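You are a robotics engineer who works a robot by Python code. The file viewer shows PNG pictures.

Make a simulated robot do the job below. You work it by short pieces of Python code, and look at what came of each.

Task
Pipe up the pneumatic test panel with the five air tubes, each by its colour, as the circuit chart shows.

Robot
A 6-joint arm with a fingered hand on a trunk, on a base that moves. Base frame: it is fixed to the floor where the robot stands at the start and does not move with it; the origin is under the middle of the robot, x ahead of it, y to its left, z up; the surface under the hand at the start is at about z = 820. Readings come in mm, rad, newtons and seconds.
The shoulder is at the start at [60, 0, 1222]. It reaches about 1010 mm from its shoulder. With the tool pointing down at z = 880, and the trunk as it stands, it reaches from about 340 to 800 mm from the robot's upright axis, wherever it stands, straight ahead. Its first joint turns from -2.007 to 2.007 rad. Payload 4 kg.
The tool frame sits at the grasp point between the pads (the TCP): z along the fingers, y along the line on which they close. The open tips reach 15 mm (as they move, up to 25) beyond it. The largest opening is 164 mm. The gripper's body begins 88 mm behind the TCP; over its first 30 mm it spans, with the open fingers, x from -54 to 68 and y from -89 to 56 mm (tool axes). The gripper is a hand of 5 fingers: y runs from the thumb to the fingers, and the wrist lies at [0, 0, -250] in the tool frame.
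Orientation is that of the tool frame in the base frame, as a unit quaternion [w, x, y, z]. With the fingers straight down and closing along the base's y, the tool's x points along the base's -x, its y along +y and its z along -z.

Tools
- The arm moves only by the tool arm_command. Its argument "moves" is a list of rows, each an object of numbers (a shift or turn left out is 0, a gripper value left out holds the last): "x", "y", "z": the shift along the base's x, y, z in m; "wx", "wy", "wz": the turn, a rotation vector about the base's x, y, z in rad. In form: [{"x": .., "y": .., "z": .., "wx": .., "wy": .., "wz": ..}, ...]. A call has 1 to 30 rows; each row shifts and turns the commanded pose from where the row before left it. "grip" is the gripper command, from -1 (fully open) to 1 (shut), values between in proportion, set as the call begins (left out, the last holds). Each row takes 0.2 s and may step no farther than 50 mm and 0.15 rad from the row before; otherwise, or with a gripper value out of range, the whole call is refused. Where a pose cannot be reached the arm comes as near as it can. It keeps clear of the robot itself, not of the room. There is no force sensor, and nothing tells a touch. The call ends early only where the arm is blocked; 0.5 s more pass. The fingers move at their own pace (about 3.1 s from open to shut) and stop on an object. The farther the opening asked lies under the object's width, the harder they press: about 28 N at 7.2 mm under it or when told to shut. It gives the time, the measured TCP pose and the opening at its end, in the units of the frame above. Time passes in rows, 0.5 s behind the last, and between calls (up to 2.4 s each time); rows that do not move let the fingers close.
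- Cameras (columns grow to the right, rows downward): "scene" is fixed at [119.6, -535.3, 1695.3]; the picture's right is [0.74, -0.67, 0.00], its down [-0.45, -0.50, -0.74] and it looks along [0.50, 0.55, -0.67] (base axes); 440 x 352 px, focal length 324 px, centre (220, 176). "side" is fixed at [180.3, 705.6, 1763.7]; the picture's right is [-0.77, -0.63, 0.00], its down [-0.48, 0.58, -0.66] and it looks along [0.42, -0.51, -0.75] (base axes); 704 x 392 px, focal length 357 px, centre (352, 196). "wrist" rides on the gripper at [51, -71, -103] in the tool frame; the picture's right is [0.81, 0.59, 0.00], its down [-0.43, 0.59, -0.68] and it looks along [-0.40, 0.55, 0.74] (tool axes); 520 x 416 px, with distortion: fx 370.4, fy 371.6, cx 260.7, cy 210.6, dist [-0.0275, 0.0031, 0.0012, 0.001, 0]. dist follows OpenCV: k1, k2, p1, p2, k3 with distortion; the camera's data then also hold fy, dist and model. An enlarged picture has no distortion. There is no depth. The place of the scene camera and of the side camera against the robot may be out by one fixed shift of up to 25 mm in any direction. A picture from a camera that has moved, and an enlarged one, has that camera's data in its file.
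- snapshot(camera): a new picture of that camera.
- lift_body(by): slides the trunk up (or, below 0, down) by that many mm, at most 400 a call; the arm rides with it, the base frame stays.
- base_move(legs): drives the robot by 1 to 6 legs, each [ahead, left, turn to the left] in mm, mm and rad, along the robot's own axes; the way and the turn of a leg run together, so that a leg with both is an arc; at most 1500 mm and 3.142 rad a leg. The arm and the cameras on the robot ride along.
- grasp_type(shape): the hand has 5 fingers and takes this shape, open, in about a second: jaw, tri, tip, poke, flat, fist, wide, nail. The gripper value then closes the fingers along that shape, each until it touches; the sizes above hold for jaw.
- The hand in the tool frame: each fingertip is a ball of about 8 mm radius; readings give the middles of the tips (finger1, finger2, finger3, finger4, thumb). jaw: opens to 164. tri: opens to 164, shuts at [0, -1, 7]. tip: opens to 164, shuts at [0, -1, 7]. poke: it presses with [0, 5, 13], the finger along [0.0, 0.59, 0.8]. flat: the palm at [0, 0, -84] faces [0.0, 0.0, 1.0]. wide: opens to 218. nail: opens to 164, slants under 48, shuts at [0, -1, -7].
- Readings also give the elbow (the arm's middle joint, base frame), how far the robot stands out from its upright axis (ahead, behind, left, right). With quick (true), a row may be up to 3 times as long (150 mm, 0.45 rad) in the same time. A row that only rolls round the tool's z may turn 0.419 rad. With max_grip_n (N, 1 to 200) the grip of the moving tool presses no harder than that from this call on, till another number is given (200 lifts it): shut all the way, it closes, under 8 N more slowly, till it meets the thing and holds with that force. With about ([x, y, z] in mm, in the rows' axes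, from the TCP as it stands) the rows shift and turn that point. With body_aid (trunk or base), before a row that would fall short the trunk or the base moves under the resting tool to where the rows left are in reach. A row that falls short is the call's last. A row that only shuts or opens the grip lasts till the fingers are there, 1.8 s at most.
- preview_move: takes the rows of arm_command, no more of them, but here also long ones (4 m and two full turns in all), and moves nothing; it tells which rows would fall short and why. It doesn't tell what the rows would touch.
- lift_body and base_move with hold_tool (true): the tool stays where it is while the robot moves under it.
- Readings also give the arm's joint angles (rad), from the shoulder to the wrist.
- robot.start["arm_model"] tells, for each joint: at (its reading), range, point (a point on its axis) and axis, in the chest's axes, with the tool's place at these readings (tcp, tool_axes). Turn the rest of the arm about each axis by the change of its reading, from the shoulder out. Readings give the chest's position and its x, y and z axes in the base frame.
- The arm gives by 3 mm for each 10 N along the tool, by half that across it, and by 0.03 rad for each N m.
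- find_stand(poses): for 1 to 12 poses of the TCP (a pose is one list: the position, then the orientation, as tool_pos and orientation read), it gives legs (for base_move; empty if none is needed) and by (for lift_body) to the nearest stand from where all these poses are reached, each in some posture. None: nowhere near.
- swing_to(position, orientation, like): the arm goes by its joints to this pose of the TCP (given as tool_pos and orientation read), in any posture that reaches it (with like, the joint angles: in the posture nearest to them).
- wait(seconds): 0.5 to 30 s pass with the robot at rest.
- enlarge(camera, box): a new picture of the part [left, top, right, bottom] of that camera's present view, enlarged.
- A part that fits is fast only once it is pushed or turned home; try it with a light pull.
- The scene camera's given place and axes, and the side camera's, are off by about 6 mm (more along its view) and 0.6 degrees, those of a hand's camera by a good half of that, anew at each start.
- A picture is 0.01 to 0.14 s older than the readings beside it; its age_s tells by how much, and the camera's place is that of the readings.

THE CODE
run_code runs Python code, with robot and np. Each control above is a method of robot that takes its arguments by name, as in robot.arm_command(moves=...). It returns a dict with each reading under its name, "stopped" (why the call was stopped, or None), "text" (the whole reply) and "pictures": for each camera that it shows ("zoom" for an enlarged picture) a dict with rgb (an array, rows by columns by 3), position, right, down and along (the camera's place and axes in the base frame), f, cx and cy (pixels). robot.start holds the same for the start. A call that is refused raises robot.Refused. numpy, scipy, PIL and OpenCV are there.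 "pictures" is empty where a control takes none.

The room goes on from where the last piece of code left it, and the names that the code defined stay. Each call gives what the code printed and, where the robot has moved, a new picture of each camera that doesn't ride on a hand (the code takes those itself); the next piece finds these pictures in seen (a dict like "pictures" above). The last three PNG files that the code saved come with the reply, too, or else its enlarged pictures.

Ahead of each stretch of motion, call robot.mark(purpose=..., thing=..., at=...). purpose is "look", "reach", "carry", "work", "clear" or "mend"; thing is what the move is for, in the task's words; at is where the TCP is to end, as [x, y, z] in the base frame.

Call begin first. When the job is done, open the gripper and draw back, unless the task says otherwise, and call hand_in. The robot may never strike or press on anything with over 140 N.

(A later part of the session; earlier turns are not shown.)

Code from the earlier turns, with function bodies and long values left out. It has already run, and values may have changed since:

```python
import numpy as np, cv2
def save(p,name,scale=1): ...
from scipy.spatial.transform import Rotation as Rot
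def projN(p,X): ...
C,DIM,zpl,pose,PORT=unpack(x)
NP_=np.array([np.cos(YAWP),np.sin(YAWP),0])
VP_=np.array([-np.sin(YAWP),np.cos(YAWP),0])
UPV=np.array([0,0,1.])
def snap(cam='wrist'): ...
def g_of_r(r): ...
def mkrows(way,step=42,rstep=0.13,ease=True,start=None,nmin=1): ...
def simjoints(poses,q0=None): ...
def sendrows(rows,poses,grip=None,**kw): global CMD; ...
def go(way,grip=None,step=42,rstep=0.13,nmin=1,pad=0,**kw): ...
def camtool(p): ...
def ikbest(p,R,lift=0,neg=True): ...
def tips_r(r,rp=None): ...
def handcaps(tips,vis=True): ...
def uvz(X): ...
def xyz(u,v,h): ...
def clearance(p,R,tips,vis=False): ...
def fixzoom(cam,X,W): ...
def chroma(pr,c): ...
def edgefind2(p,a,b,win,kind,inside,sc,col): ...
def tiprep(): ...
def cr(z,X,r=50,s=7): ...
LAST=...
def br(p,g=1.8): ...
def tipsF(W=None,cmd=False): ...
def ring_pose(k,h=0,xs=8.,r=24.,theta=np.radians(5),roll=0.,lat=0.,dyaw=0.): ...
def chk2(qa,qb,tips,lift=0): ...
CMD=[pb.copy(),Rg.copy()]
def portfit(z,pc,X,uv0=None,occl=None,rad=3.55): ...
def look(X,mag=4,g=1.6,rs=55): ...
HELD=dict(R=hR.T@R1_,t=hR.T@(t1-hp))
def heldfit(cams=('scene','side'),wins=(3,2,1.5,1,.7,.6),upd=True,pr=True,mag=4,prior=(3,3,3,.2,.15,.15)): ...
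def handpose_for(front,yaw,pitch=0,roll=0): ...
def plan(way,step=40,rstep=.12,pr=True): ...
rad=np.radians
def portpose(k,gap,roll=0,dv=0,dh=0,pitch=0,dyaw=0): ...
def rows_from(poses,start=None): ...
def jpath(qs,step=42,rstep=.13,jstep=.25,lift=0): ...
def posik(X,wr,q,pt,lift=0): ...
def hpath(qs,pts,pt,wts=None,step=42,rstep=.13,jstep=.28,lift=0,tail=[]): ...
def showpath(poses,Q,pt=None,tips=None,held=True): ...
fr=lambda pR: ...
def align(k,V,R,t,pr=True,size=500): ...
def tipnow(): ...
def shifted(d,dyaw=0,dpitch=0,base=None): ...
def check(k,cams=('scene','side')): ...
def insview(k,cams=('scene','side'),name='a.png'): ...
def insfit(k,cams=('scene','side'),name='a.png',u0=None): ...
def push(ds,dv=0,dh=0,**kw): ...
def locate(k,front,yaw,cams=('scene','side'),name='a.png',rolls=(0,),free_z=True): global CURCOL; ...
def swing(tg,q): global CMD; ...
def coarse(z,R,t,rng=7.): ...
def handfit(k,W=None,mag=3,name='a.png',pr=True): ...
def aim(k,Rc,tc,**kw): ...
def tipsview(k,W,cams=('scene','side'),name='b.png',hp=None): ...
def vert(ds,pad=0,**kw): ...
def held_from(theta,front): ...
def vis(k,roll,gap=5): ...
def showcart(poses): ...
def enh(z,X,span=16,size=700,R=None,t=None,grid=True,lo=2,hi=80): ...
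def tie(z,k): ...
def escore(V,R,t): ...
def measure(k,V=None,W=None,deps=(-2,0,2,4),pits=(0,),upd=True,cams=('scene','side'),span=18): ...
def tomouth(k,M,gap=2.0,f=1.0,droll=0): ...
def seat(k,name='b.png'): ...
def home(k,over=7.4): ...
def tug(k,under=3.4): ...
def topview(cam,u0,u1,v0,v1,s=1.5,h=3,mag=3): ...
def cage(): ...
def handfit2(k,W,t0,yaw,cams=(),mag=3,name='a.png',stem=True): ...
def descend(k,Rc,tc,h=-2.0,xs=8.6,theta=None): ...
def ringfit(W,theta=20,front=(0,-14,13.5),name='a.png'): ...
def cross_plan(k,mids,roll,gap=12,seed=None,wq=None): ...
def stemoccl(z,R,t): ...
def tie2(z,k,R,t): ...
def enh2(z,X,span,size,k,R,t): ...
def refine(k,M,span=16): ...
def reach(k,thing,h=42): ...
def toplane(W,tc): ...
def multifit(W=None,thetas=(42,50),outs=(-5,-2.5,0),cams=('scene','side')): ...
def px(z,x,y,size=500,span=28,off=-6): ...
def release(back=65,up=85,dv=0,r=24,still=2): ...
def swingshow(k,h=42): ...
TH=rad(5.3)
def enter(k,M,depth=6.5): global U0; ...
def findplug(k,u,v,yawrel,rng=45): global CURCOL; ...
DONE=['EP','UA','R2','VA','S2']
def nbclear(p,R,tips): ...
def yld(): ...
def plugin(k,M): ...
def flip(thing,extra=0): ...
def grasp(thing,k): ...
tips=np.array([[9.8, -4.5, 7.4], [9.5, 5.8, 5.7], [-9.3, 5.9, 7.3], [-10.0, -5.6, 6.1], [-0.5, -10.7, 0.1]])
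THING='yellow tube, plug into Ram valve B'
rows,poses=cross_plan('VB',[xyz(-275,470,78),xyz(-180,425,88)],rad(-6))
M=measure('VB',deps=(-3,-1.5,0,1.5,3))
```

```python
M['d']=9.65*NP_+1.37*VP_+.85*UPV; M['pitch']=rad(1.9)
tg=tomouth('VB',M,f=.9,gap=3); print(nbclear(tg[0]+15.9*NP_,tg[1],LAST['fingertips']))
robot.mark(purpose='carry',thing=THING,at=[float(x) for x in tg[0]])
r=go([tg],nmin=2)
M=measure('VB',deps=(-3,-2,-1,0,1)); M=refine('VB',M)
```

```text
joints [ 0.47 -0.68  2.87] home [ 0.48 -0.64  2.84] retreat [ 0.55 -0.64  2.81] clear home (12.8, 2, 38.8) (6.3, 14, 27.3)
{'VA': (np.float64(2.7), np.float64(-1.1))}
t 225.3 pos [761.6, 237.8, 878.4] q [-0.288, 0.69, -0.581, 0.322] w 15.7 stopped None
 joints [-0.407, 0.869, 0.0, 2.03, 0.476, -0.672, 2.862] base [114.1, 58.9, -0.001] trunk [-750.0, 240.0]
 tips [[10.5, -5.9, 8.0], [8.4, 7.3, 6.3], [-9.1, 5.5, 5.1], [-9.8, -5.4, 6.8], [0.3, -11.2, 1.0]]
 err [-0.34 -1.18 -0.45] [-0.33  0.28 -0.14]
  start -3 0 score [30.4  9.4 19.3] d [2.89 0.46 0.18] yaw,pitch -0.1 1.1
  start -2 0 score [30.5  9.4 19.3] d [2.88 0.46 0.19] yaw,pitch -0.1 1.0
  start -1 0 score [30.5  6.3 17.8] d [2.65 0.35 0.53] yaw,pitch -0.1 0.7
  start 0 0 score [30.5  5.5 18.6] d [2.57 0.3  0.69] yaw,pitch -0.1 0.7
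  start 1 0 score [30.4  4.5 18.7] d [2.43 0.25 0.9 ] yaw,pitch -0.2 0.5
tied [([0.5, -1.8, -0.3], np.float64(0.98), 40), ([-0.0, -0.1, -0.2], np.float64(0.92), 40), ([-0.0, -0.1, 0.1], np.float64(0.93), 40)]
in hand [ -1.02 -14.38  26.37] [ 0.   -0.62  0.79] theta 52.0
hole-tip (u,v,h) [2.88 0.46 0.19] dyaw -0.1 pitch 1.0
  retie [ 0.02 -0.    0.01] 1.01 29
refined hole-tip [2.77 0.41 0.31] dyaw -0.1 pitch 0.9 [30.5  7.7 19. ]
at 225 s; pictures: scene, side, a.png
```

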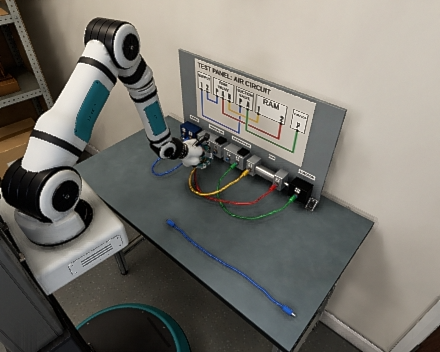

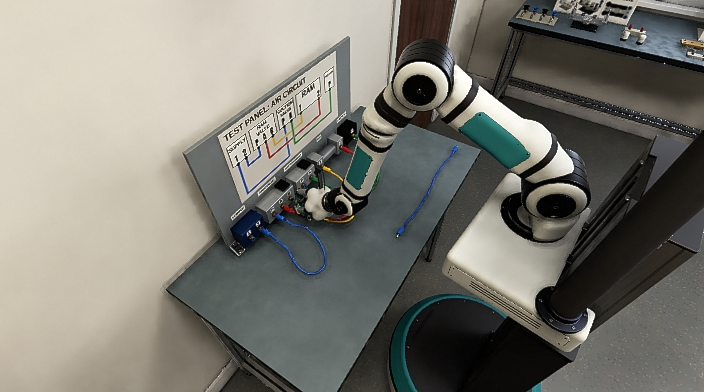

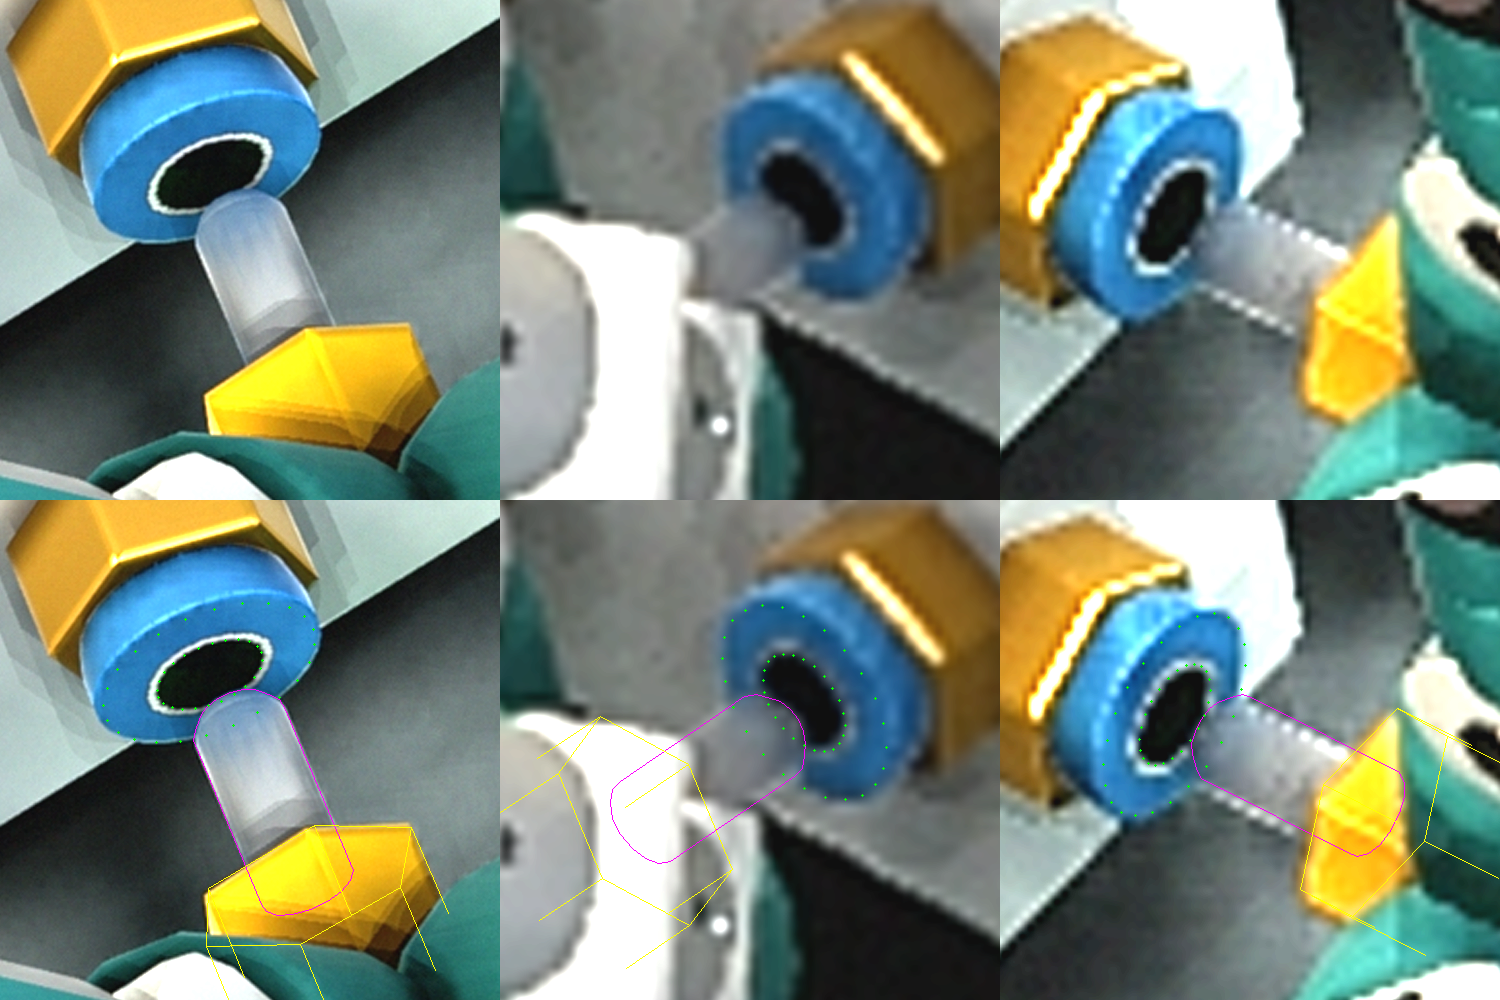

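```python
W=snap(); X=PORT['VB']-25*NP_+20*VP_
ims=[]
for c in('scene','side'):
    z=fixzoom(c,X,W); sc=z['f']/np.linalg.norm(X-z['position']); u,v=projN(z,X).astype(int); r=int(60*sc); im=cv2.copyMakeBorder(br(z,1.4),r*2,r*2,r*2,r*2,0)
    ims.append(cv2.resize(im[v+r:v+3*r,u+r:u+3*r],(700,700),interpolation=cv2.INTER_CUBIC))
save(np.hstack(ims),'b.png'); save(br(W,1.5),'c.png',2)
hp,hR=camtool(W)
caps=handcaps(LAST['fingertips'],True)
for i,c in enumerate(caps):
    a,b=uvz(hR@c[0]+hp+15.7*NP_),uvz(hR@c[1]+hp+15.7*NP_)
    if max(a[1],b[1])>395 and min(a[2],b[2])<100: print(i,a.round(),b.round(),c[2])
```

```text
10 [-119.  410.   82.] [-79. 408.  54.] 10
11 [-79. 408.  54.] [-48. 398.  49.] 8.8
12 [-48. 398.  49.] [-29. 389.  52.] 10.3
13 [-80. 404.  53.] [-77. 411.  56.] 10
14 [-49. 395.  48.] [-47. 400.  50.] 8.5
15 [-86. 431. 120.] [-49. 424.  90.] 10
16 [-49. 424.  90.] [-29. 406.  70.] 8.8
17 [-29. 406.  70.] [-21. 391.  60.] 10.3
18 [-51. 425.  87.] [-46. 423.  93.] 10
19 [-31. 407.  68.] [-27. 406.  72.] 8.5
at 225 s; pictures: b.png, c.png
```

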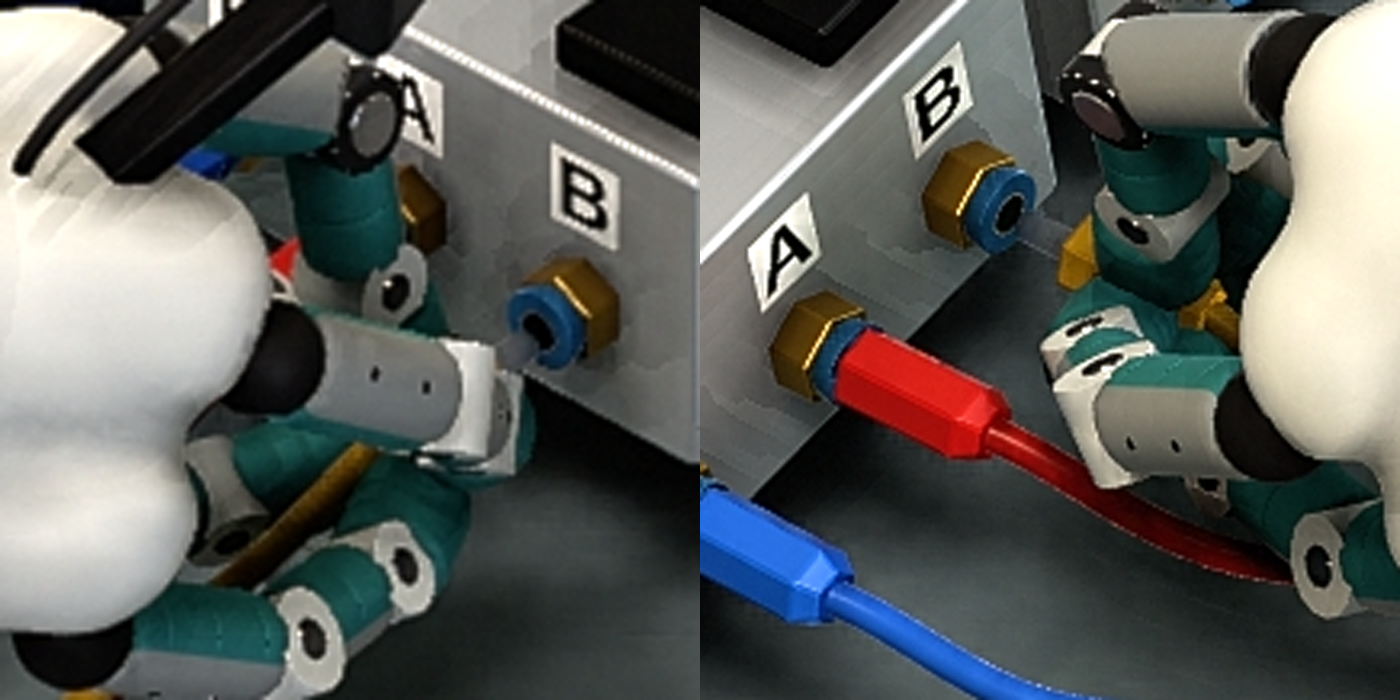

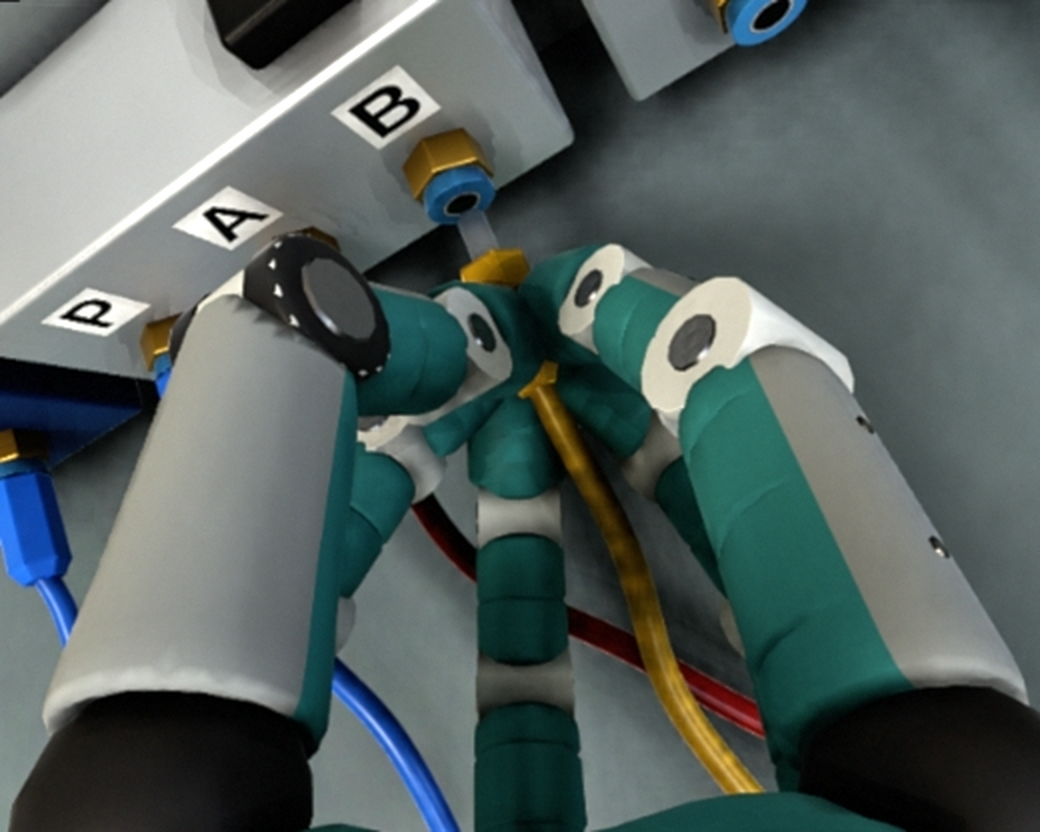

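```python
plugin('VB',M)
```

```text
t 226.5 pos [770.4, 239.9, 879.2] q [-0.29, 0.69, -0.58, 0.321] w 16.1 stopped None
 joints [-0.403, 0.878, 0.0, 2.005, 0.478, -0.66, 2.854] base [114.1, 58.9, -0.001] trunk [-750.0, 240.0]
 tips [[11.1, -6.9, 7.0], [8.4, 7.3, 6.3], [-8.8, 6.4, 6.8], [-9.8, -5.4, 6.8], [-0.6, -10.2, 0.6]]
 err [-0.7  -0.58  0.05] [-0.15  0.19  0.05]
 in hand shift (plug axes) [-0.09  0.16  0.03] commanded past contact -6.4 yield 0.8
t 227.8 pos [778.3, 241.9, 879.7] q [-0.292, 0.689, -0.581, 0.321] w 16.2 stopped None
 joints [-0.396, 0.887, 0.0, 1.976, 0.48, -0.639, 2.845] base [114.0, 58.9, -0.001] trunk [-750.0, 240.0]
 tips [[10.9, -5.1, 6.2], [8.4, 7.3, 6.3], [-8.8, 6.4, 6.8], [-10.7, -5.5, 7.6], [-0.6, -10.2, 0.6]]
 err [-6.5  -0.21  0.55] [ 0.08  0.05 -0.02]
 in hand shift (plug axes) [-0.02 -0.15 -0.06] commanded past contact 7.4 yield 6.5
t 228.8 pos [777.4, 241.6, 879.7] q [-0.293, 0.688, -0.58, 0.323] w 15.7 stopped None
 joints [-0.398, 0.881, 0.0, 1.991, 0.471, -0.658, 2.859] base [114.4, 59.0, -0.001] trunk [-750.0, 240.0]
 tips [[11.3, -6.4, 8.6], [8.4, 7.3, 6.3], [-8.8, 6.4, 6.8], [-9.1, -6.4, 6.7], [-0.1, -10.5, 1.0]]
 err [3.32 0.76 0.55] [ 0.02 -0.24 -0.04]
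 in hand shift (plug axes) [ 0.44 -0.14  0.04] commanded past contact -3.4 yield -3.4
at 229 s; pictures: scene, side, c.png, a.png, b.png
```

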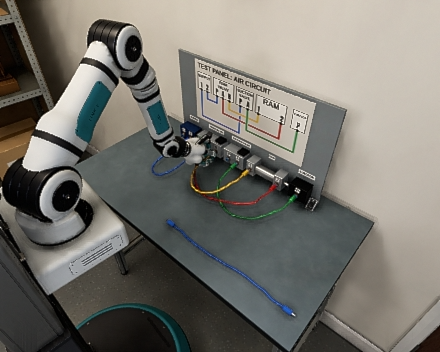

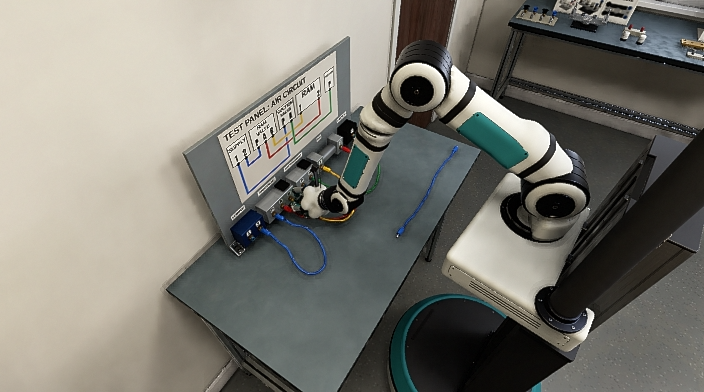

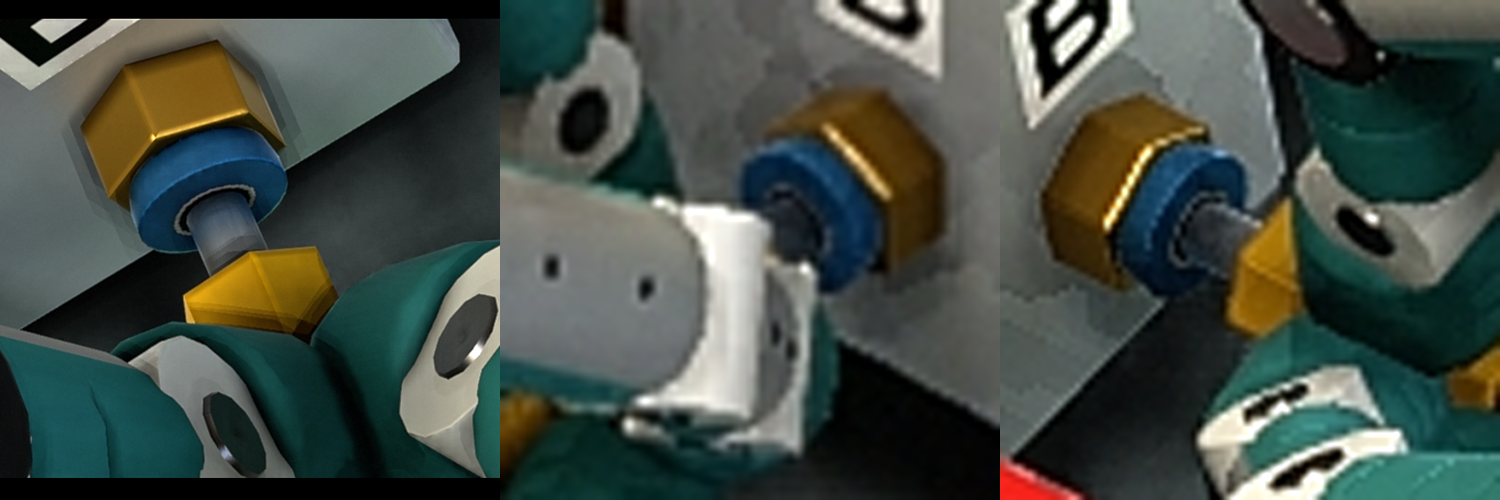

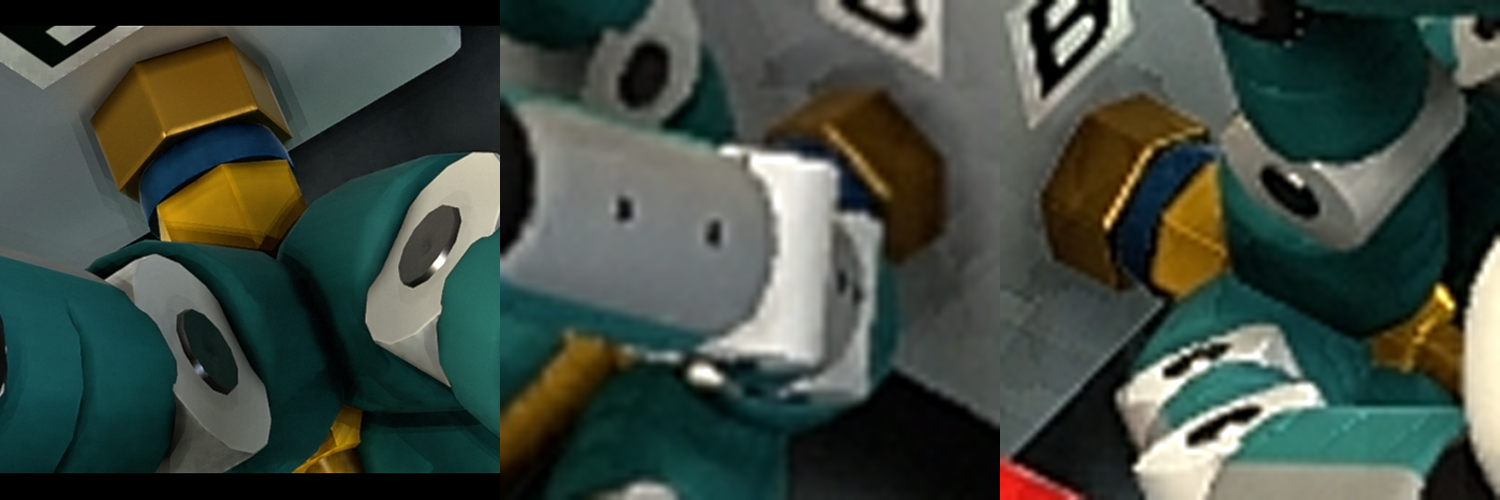

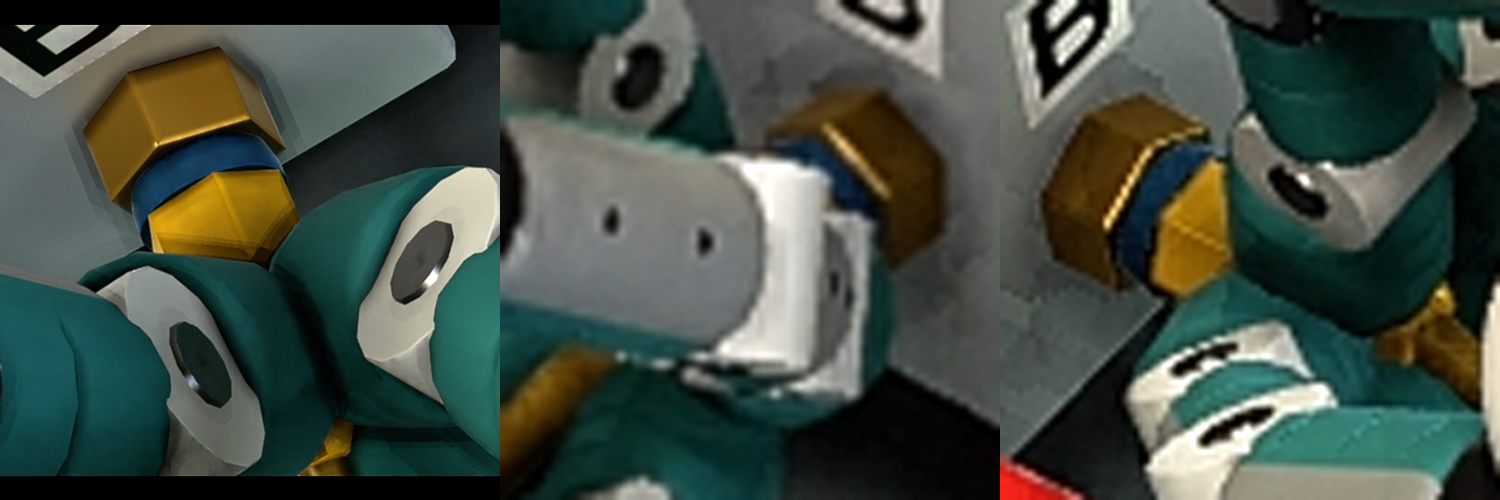

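```python
p0,R0=CMD; w=-R0[:,2]; w=w-(w@NP_)*NP_; w/=np.linalg.norm(w); print(w@np.array([NP_,VP_,UPV]).T)
for r_ in (20,22,24):
    print(r_,[nbclear(p0-a*NP_+b*w+c*VP_,R0,tips_r(r_)).get('VA') for a,b,c in((0,0,0),(2,1,0),(2,1,-2),(6,5,-1),(10,9,-1),(16,14,-1))])
```

```text
[-0.    0.1   0.99]
20 [(np.float64(-2.9), np.float64(0.5)), (np.float64(-1.5), np.float64(1.3)), (np.float64(-0.3), np.float64(2.1)), (np.float64(3.2), np.float64(4.9)), (np.float64(7.3), np.float64(6.9)), (np.float64(13.0), np.float64(5.7))]
22 [(np.float64(-4.0), np.float64(-0.3)), (np.float64(-2.7), np.float64(0.4)), (np.float64(-1.4), np.float64(1.6)), (np.float64(2.0), np.float64(4.1)), (np.float64(6.1), np.float64(6.5)), (np.float64(11.8), np.float64(4.9))]
24 [(np.float64(-5.1), np.float64(-1.1)), (np.float64(-3.8), np.float64(-0.4)), (np.float64(-2.6), np.float64(0.7)), (np.float64(0.8), np.float64(3.3)), (np.float64(4.9), np.float64(6.2)), (np.float64(10.7), np.float64(4.3))]
at 229 s; pictures: none, as the robot has not moved
```

```python
p0,R0=CMD[0].copy(),CMD[1].copy()
pre=[(p0-2*NP_+1*w-1*VP_,R0),(p0-7*NP_+5*w-1.5*VP_,R0),(p0-17*NP_+15*w-2*VP_,R0)]
rows,poses=mkrows([(p0-75*NP_+92*w-12*VP_,R0)],step=32,start=pre[-1],ease=False); poses=pre+poses; Q,m=simjoints(poses); print(m); assert m.min()>.03
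robot.mark(purpose='clear',thing=THING,at=[float(x) for x in poses[-1][0]])
r=sendrows([{'x':0.0}]+rows_from(poses),poses,grip=g_of_r(24)); DONE.append('VB')
W,V=insview('VB',name='c.png')
save(np.hstack([topview('side',-430,20,150,700,1.4),topview('scene',-430,20,150,700,1.4)]),'b.png')
R,t=findplug('BL',-341,268,rad(90))
```

```text
[1.51 0.86 0.26 2.31 0.75 0.14]
t 231.5 pos [698.8, 232.1, 968.6] q [-0.292, 0.689, -0.581, 0.321] w 32.3 stopped None
 joints [-0.454, 0.548, 0.0, 2.307, 0.555, -0.644, 2.82] base [114.1, 58.9, -0.001] trunk [-750.0, 240.0]
 tips [[22.7, -6.6, 7.7], [13.7, 19.6, 6.8], [-14.4, 19.4, 7.7], [-22.9, -6.4, 5.8], [0.0, -24.1, 6.2]]
 err [-1.11  2.74 -2.08] [ 0.08  0.05 -0.02]
scene [-343.23  271.89] 87.91289317451037 536.0
side [-342.84  269.22] 91.20999355966833 419.75
fit cost 3.9 n [23, 31] shift [0.03 0.06 0.33] [-0.67  0.63 -0.19]
BL front [477.98 109.78 826.16] uvz [-342.87  285.81    6.89] ypr [96.31  0.89 -1.25]
at 231 s; pictures: scene, side, c.png, b.png, a.png
```

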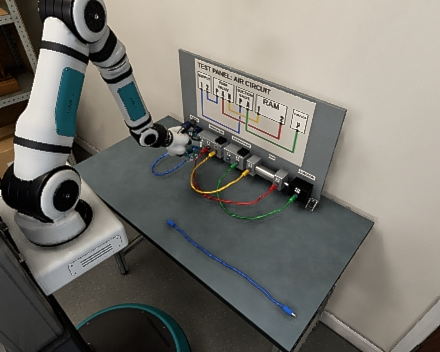

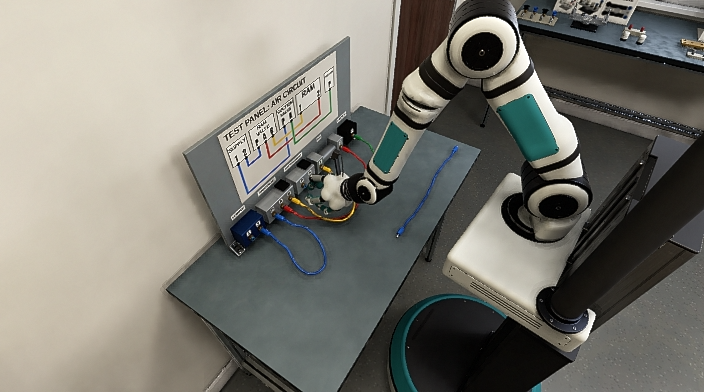

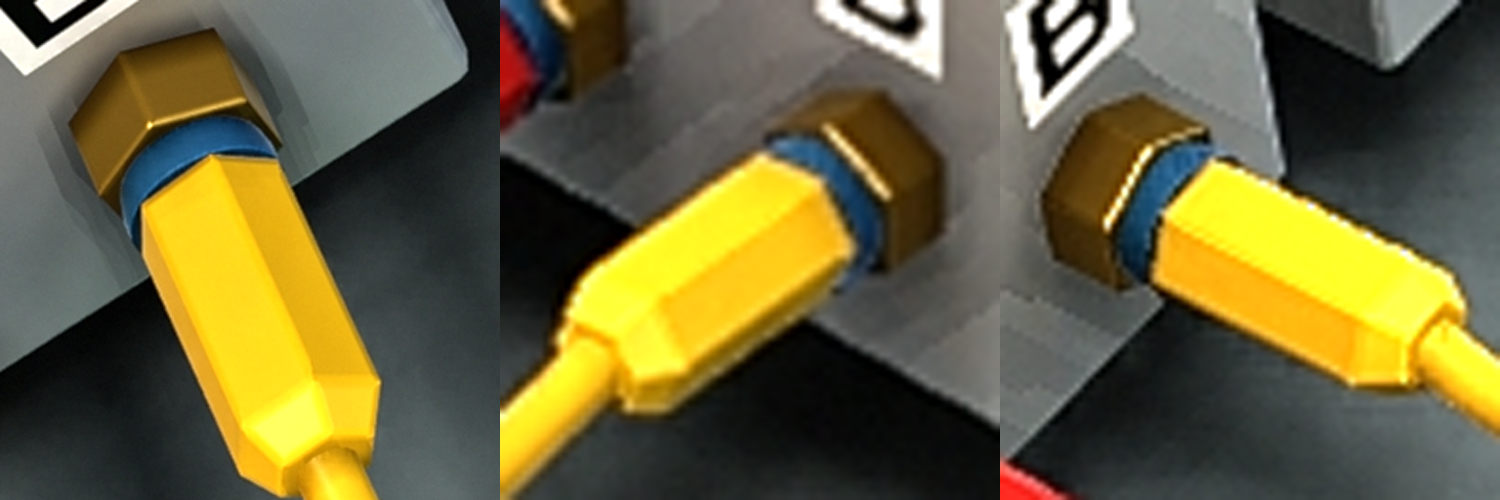

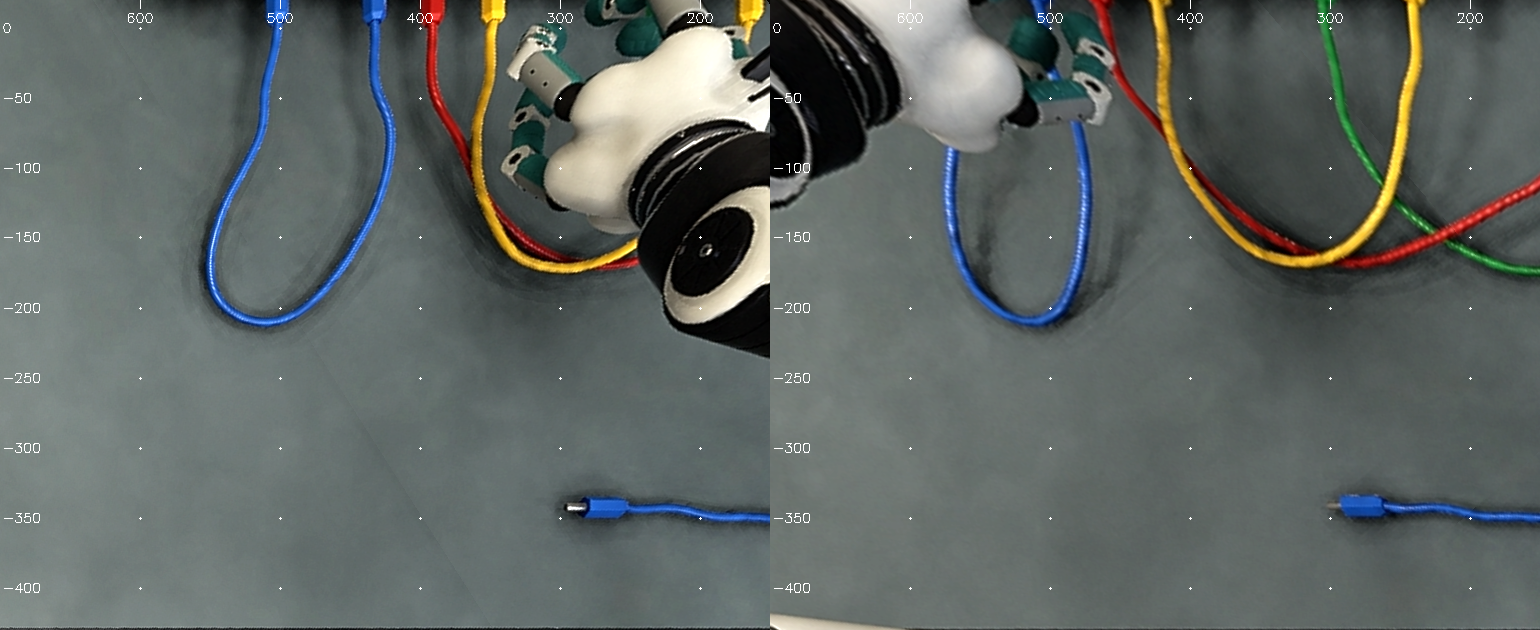

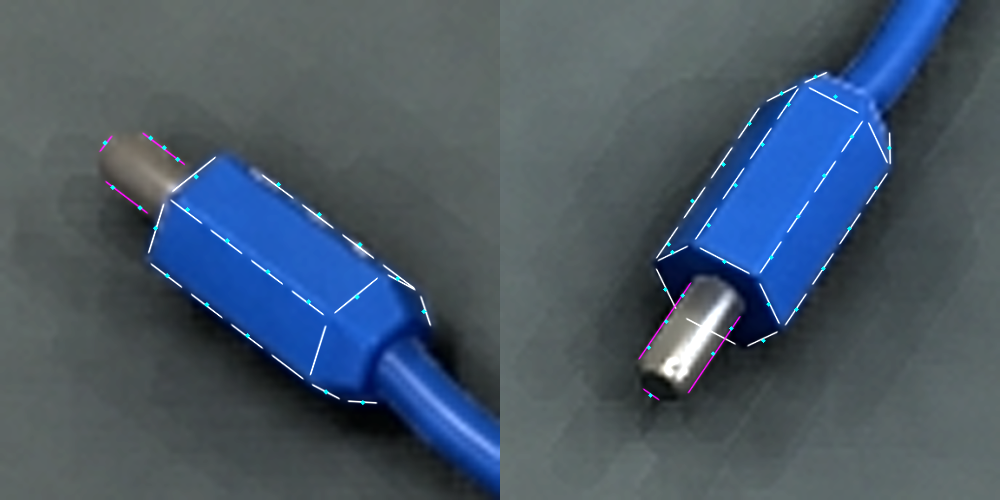

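```python
swingshow('BL',40)
tg=ring_pose('BL',h=40,theta=TH); print(ikbest(*tg,neg=False))
HELD.update(held_from(rad(51.5),[-1,-13.8,26.5]))
for k,ros in (('S1',(-15,-10,-5,0)),('UP',(-20,-15,-12,-8,-5,0,5,8,10,12,15))):
  for ro in ros:
    p,Rr=portpose(k,-12.9,roll=rad(ro)); p2,_=portpose(k,12,roll=rad(ro))
    qn=ikbest(p2,Rr,neg=True); qp=ikbest(p2,Rr,neg=False); f=lambda d:{a:(float(b[0]),float(b[1])) for a,b in d.items()}
    print(k,ro,'neg',None if qn is None else qn[4:].round(2),'pos',None if qp is None else qp[4:].round(2),clearance(p,Rr,tips),f(nbclear(p,Rr,tips)),f(nbclear(p-3.4*NP_,Rr,tips_r(24))),vis(k,rad(ro)))
```

```text
[-110.  380.  152.] (117.6, 14, 119.5)
[-138.  351.  124.] (128.1, 14, 93.0)
[-172.  325.  100.] (149.0, 14, 72.6)
[-210.  303.   81.] (176.3, 1, 57.0)
[-253.  287.   68.] (209.1, 1, 47.1)
[-297.  275.   60.] (242.7, 0, 42.5)
[-343.  269.   59.] (283.9, 0, 42.5)
[-0.03  0.48  0.    2.48  0.45  0.21  1.05]
S1 -15 neg [ 1.25 -0.71  2.29] pos [-1.89  0.71 -0.85] (12.8, 2, 37.7) {'S2': (10.5, 4.0)} {'S2': (5.3, -1.0)} [(1, 4), (0, 2)]
S1 -10 neg [ 1.15 -0.67  2.43] pos [-1.99  0.67 -0.71] (12.8, 2, 39.0) {'S2': (10.0, 1.7)} {'S2': (3.1, 0.1)} [(1, 3), (1, 6)]
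S1 -5 neg [ 1.04 -0.64  2.59] pos [-2.1   0.64 -0.55] (12.9, 2, 40.4) {'S2': (7.8, -0.2)} {'S2': (0.7, 1.8)} [(1, 1), (2, 10)]
S1 0 neg [ 0.91 -0.62  2.76] pos [-2.23  0.62 -0.38] (12.9, 2, 41.4) {'S2': (5.5, -1.6)} {'S2': (-1.8, 2.5)} [(2, 1), (4, 10)]
UP -20 neg [ 0.57 -0.78  2.58] pos [-2.57  0.78 -0.56] (12.8, 2, 36.4) {'UA': (14.2, 9.0), 'VB': (18.9, 13.1)} {'UA': (10.5, 2.1), 'VB': (10.1, 6.5)} [(0, 6), (2, 10)]
UP -15 neg [ 0.47 -0.75  2.7 ] pos [-2.67  0.75 -0.44] (12.8, 2, 37.7) {'UA': (14.0, 6.6), 'VB': (21.9, 17.7)} {'UA': (8.4, 2.5), 'VB': (11.8, 12.1)} [(0, 3), (4, 10)]
UP -12 neg [ 0.4  -0.74  2.78] pos [-2.74  0.74 -0.36] (12.8, 2, 38.5) {'UA': (14.0, 5.3), 'VB': (23.8, 20.5)} {'UA': (7.0, 3.0), 'VB': (13.0, 15.5)} [(0, 3), (4, 9)]
UP -8 neg [ 0.31 -0.72  2.89] pos [-2.83  0.72 -0.25] (12.8, 2, 39.6) {'UA': (12.2, 3.8), 'VB': (26.3, 24.4)} {'UA': (5.0, 4.0), 'VB': (14.9, 18.7)} [(0, 2), (4, 9)]
UP -5 neg [ 0.23 -0.72  2.98] pos [-2.91  0.72 -0.17] (12.9, 2, 40.4) {'UA': (10.8, 2.8), 'VB': (27.8, 27.0)} {'UA': (3.4, 5.0), 'VB': (16.5, 20.4)} [(3, 1), (5, 8)]
UP 0 neg [ 0.11 -0.71  3.12] pos [-3.03  0.71 -0.03] (12.9, 2, 41.4) {'UA': (8.3, 1.6), 'VB': (30.0, 27.5)} {'UA': (0.7, 4.9), 'VB': (19.4, 23.2)} [(4, 0), (6, 3)]
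UP 5 neg [-0.01 -0.72 -3.03] pos [3.13 0.72 0.11] (13.0, 2, 39.7) {'UA': (5.8, 1.0), 'VB': (32.3, 28.4)} {'UA': (-2.2, 1.8), 'VB': (22.6, 24.8)} [(4, 0), (7, 3)]
UP 8 neg [-0.09 -0.73 -2.94] pos [3.05 0.73 0.2 ] (13.0, 2, 38.7) {'UA': (4.4, 1.0), 'VB': (33.7, 29.1)} {'UA': (-4.0, -0.2), 'VB': (24.5, 24.8)} [(4, 1), (7, 2)]
UP 10 neg [-0.14 -0.73 -2.89] pos [3.01 0.73 0.25] (13.0, 2, 38.1) {'UA': (3.5, 1.2), 'VB': (34.7, 29.6)} {'UA': (-5.1, -1.5), 'VB': (25.8, 24.9)} [(4, 2), (7, 1)]
UP 12 neg [-0.18 -0.74 -2.84] pos [2.96 0.74 0.31] (13.0, 2, 37.5) {'UA': (2.6, 1.4)} {'UA': (-6.3, -3.0), 'VB': (27.1, 25.0)} [(3, 2), (7, 0)]
UP 15 neg [-0.25 -0.76 -2.76] pos [2.89 0.76 0.38] (13.1, 2, 36.5) {'UA': (1.4, 2.1)} {'UA': (-8.0, -5.3), 'VB': (29.2, 25.4)} [(0, 2), (6, 0)]
at 231 s; pictures: none, as the robot has not moved
```

```python
THING='blue tube, plug into Supply 1'; CURCOL='B'
W,Rc,tc=reach('BL',THING,38); tc=toplane(W,tc); print(tc,uvz(tc))
```

```text
[-0.03  0.49  0.    2.47  0.46  0.21  1.04] (117.6, 40.1, 37, 0)
t 234.5 pos [480.6, 94.2, 876.4] q [-0.048, 0.997, 0.056, -0.002] w 32.3 stopped None
 joints [-0.024, 0.48, 0.0, 2.48, 0.48, 0.209, 1.014] base [114.1, 58.9, -0.001] trunk [-750.0, 240.0]
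 tips [[22.7, -6.6, 7.7], [13.7, 19.6, 6.8], [-14.4, 19.4, 7.7], [-22.9, -6.4, 5.8], [0.0, -24.1, 6.2]]
 err [ 0.8   0.86 -0.13] [ 0.22 -0.06  0.12]
fit cost 6.7 n [13] shift [-0.12 -0.63  0.71] [-5.4  -0.14  0.43]
 vs fixed cams: as read [-2.16 -0.87  0.75] in commanded frame [-1.43 -0.65 -0.92] ypr [96.58 -0.01 -6.51] was yaw 96.3
[476.81 109.44 825.72] [-344.08  285.61    6.45]
at 234 s; pictures: scene, side, a.png, c.png
```

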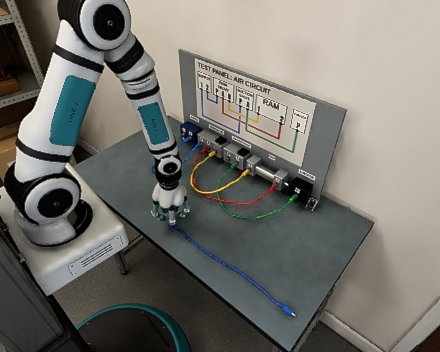

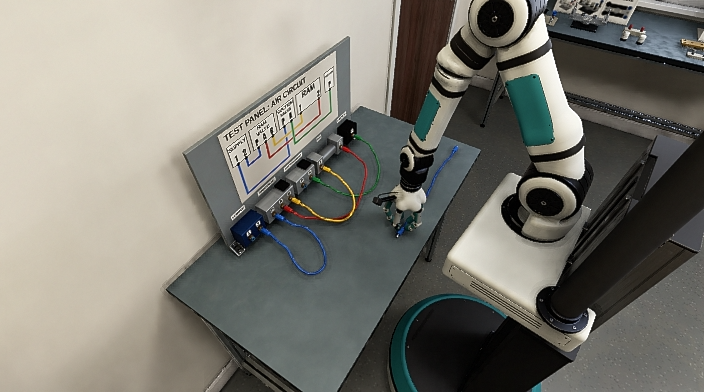

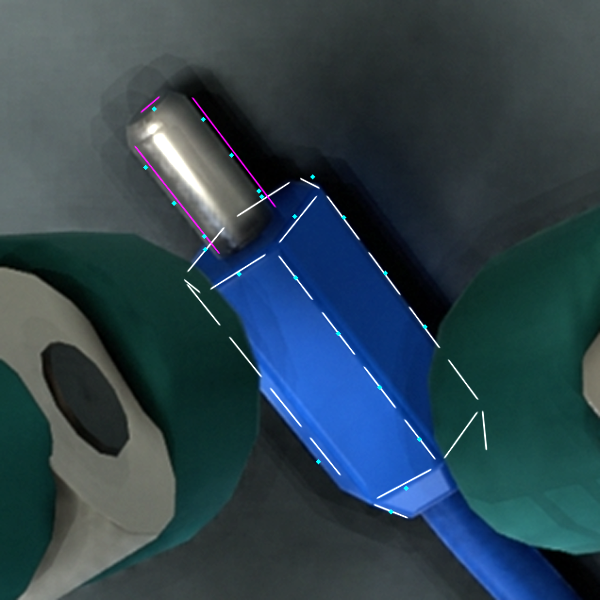

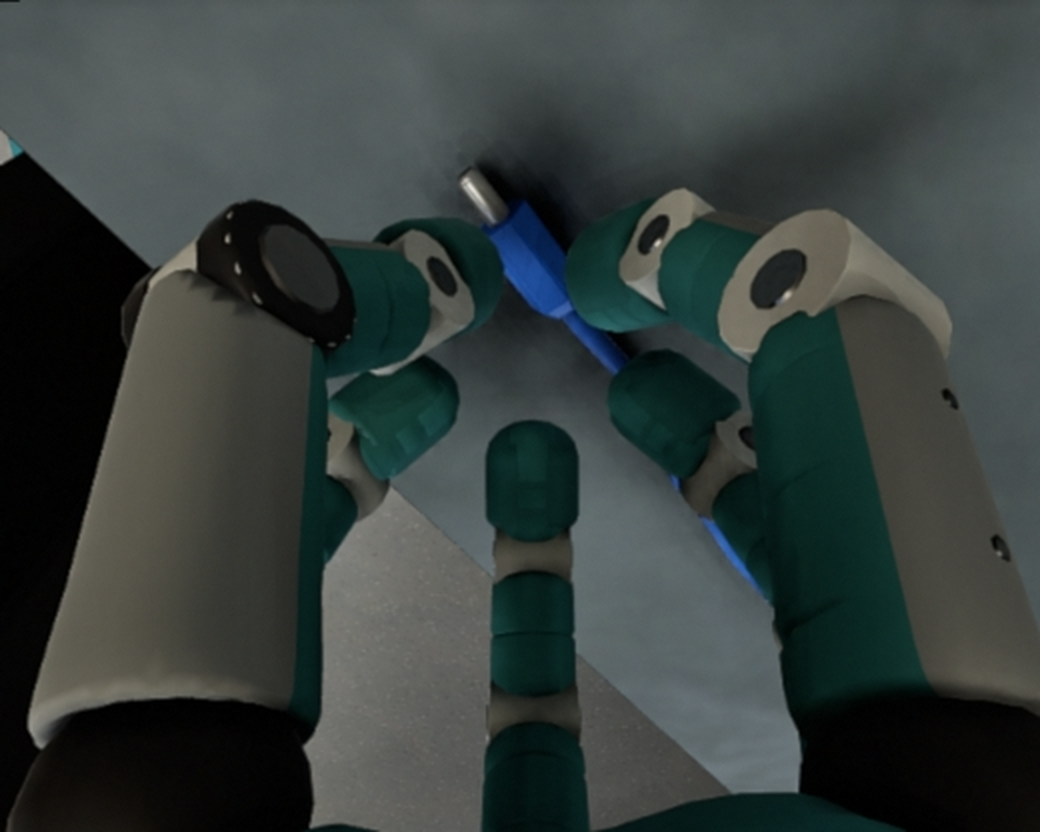

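```python
hp,hR=camtool(W); t0=hR@CMD[1].T@(tc-CMD[0])+hp-0.5*hR[:,0]; yw=Rot.from_matrix(Rc).as_euler('ZYX')[0]
Rc2,tc2=handfit2('BL',W,t0,yw); tc2=toplane(W,tc2); print(tc2,tc2-tc)
```

```text
fit cost 9.9 n [21] shift [ 0.32 -0.65  0.89] [-5.09  0.15  0.79]
 as read [475.99 109.53 828.23] commanded frame [476.72 109.76 826.55] ypr [97.2   0.28 -4.96]
[476.48 109.48 825.72] [-0.33  0.03  0.  ]
at 234 s; pictures: a.png
```

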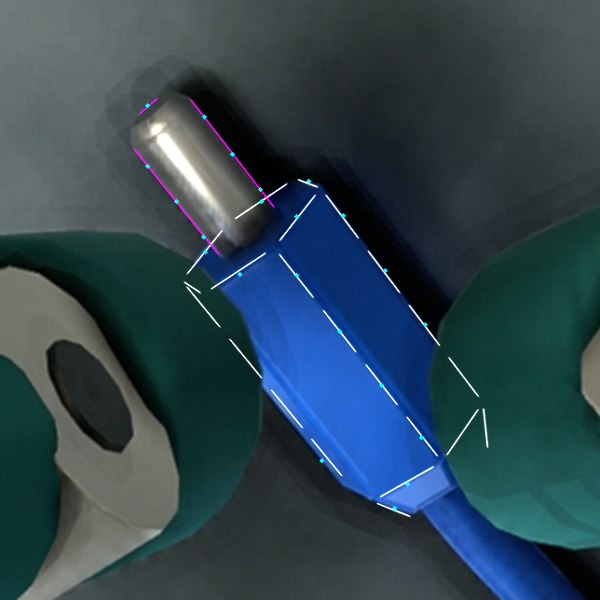

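```python
W=descend('BL',Rc2,tc2,h=-2.2,xs=7.8)
```

```text
t 236.0 pos [478.4, 94.4, 838.6] q [-0.051, 0.997, 0.065, -0.004] w 32.7 stopped None
 joints [-0.023, 0.616, 0.0, 2.438, 0.805, 0.141, 0.667] base [114.1, 59.0, -0.001] trunk [-750.0, 240.0]
 tips [[22.7, -6.6, 7.7], [13.7, 19.6, 6.8], [-14.4, 19.4, 7.7], [-22.9, -6.4, 5.8], [0.0, -24.1, 6.2]]
 err [-0.18  1.53  2.27] [0.55 0.15 0.26]
at 236 s; pictures: scene, side, b.png, c.png
```

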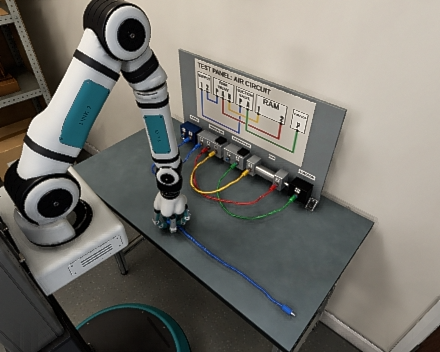

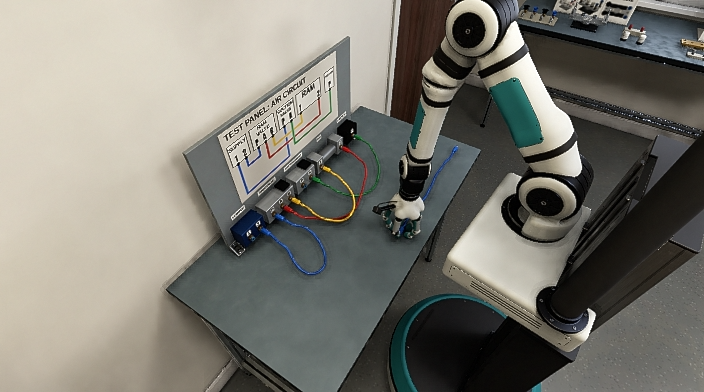

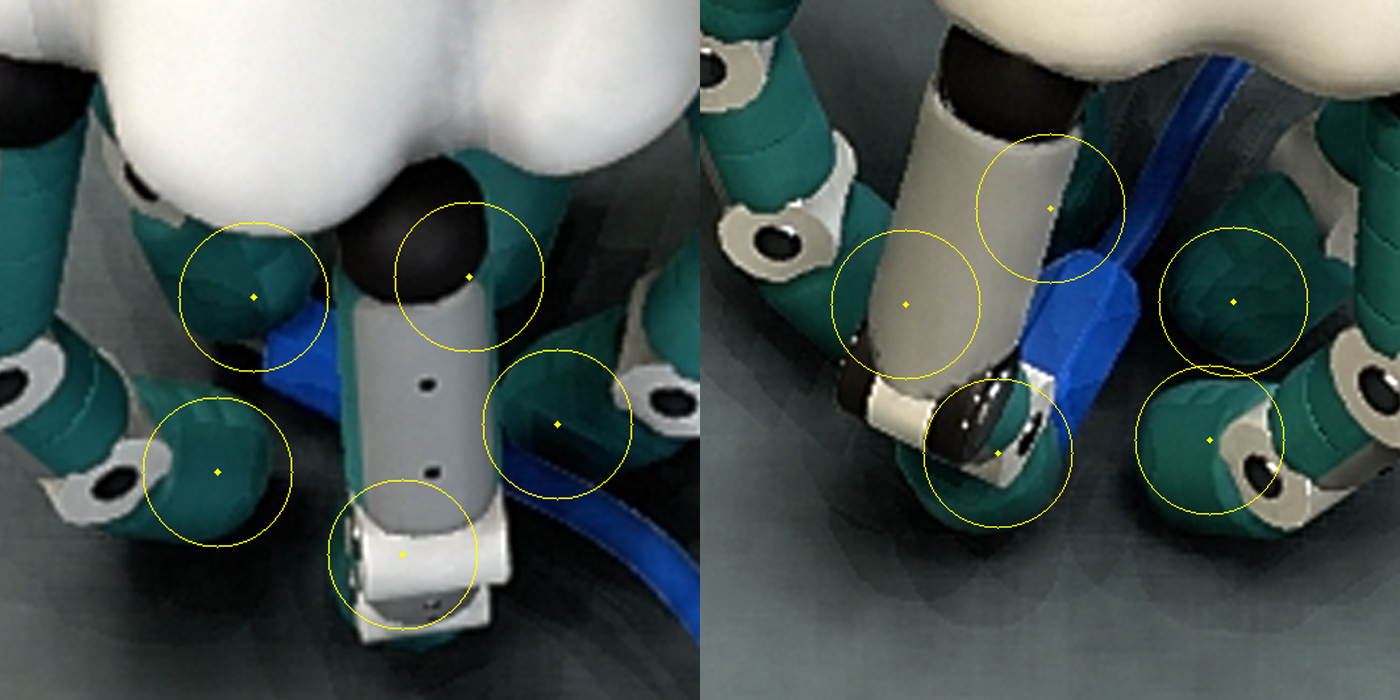

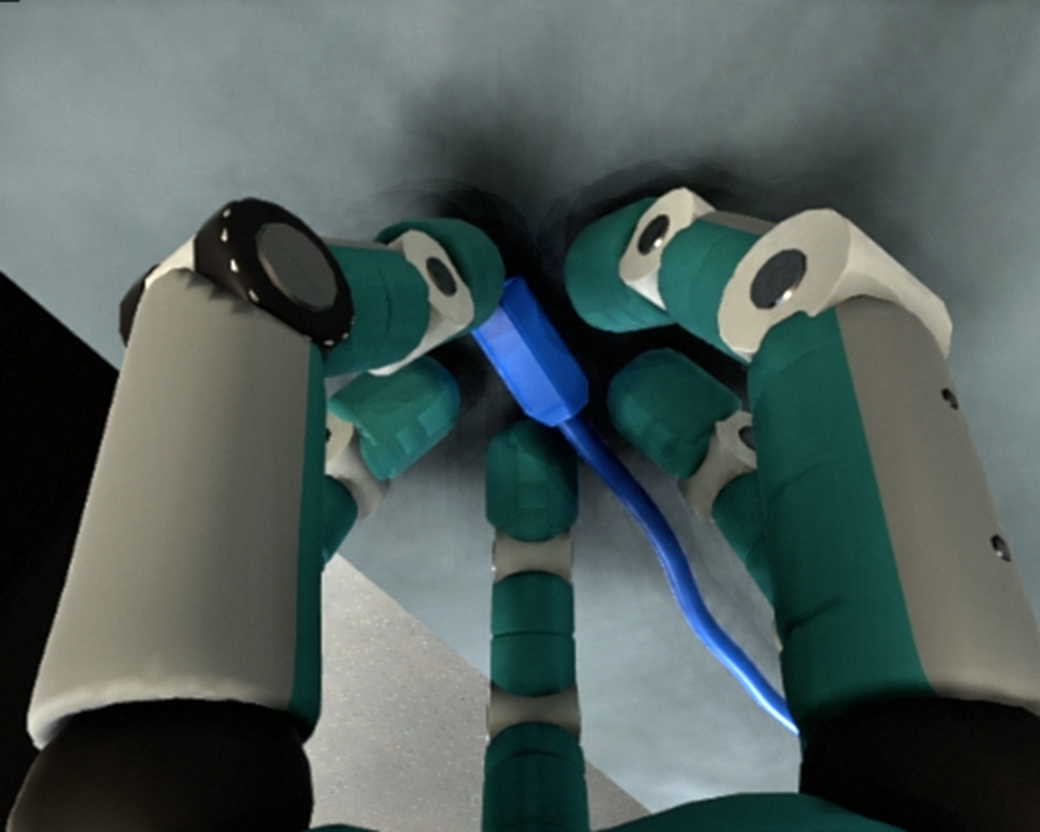

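```python
W=grasp(THING,'BL'); print(HELD)
```

```text
t 237.9 pos [480.1, 93.8, 838.5] q [-0.051, 0.997, 0.065, -0.004] w 23.0 stopped None
 joints [-0.023, 0.618, 0.0, 2.436, 0.801, 0.141, 0.668] base [114.1, 58.9, -0.001] trunk [-750.0, 240.0]
 tips [[12.6, -4.1, 6.6], [10.3, 13.2, 7.2], [-10.1, 12.3, 6.5], [-12.6, -3.7, 7.7], [-0.2, -24.8, 6.6]]
 err [1.52 0.93 2.17] [0.55 0.15 0.26]
t 238.8 pos [479.6, 93.3, 847.0] q [-0.047, 0.997, 0.065, -0.004] w 23.1 stopped None
 joints [-0.026, 0.586, 0.0, 2.447, 0.681, 0.15, 0.794] base [114.1, 58.9, -0.001] trunk [-750.0, 240.0]
 tips [[12.9, -5.0, 6.3], [10.1, 11.8, 6.9], [-10.1, 12.3, 6.5], [-12.6, -3.7, 7.7], [-0.3, -24.1, 6.7]]
 err [1.02 0.43 0.67] [0.09 0.12 0.26]
t 239.7 pos [478.9, 92.7, 852.7] q [-0.048, 0.997, 0.065, -0.004] w 19.8 stopped None
 joints [-0.026, 0.565, 0.0, 2.454, 0.623, 0.164, 0.852] base [114.1, 58.9, -0.001] trunk [-750.0, 240.0]
 tips [[9.4, -5.3, 6.1], [9.5, 7.4, 5.8], [-8.0, 6.7, 5.3], [-9.3, -5.3, 6.3], [0.0, -11.2, -0.2]]
 err [ 0.32 -0.17  0.37] [0.2  0.13 0.26]
fit cost 6.5 n [11, 0, 11] shift [ 0.25 -0.66  2.16] [ 0.72 -0.61  1.12]
in hand: front [ -0.43 -15.39  21.63] axis [-0.02 -0.68  0.74] theta_rel 47.4 tip moved [ 0.11 -1.99 -1.46]
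tip [-344.84  296.18    5.57]
{'R': array([[-0.02, -1.  ,  0.01],
       [-0.68,  0.  , -0.74],
       [ 0.74, -0.02, -0.68]]), 't': array([ -0.43, -15.39,  21.63])}
at 240 s; pictures: scene, side, a.png, c.png
```

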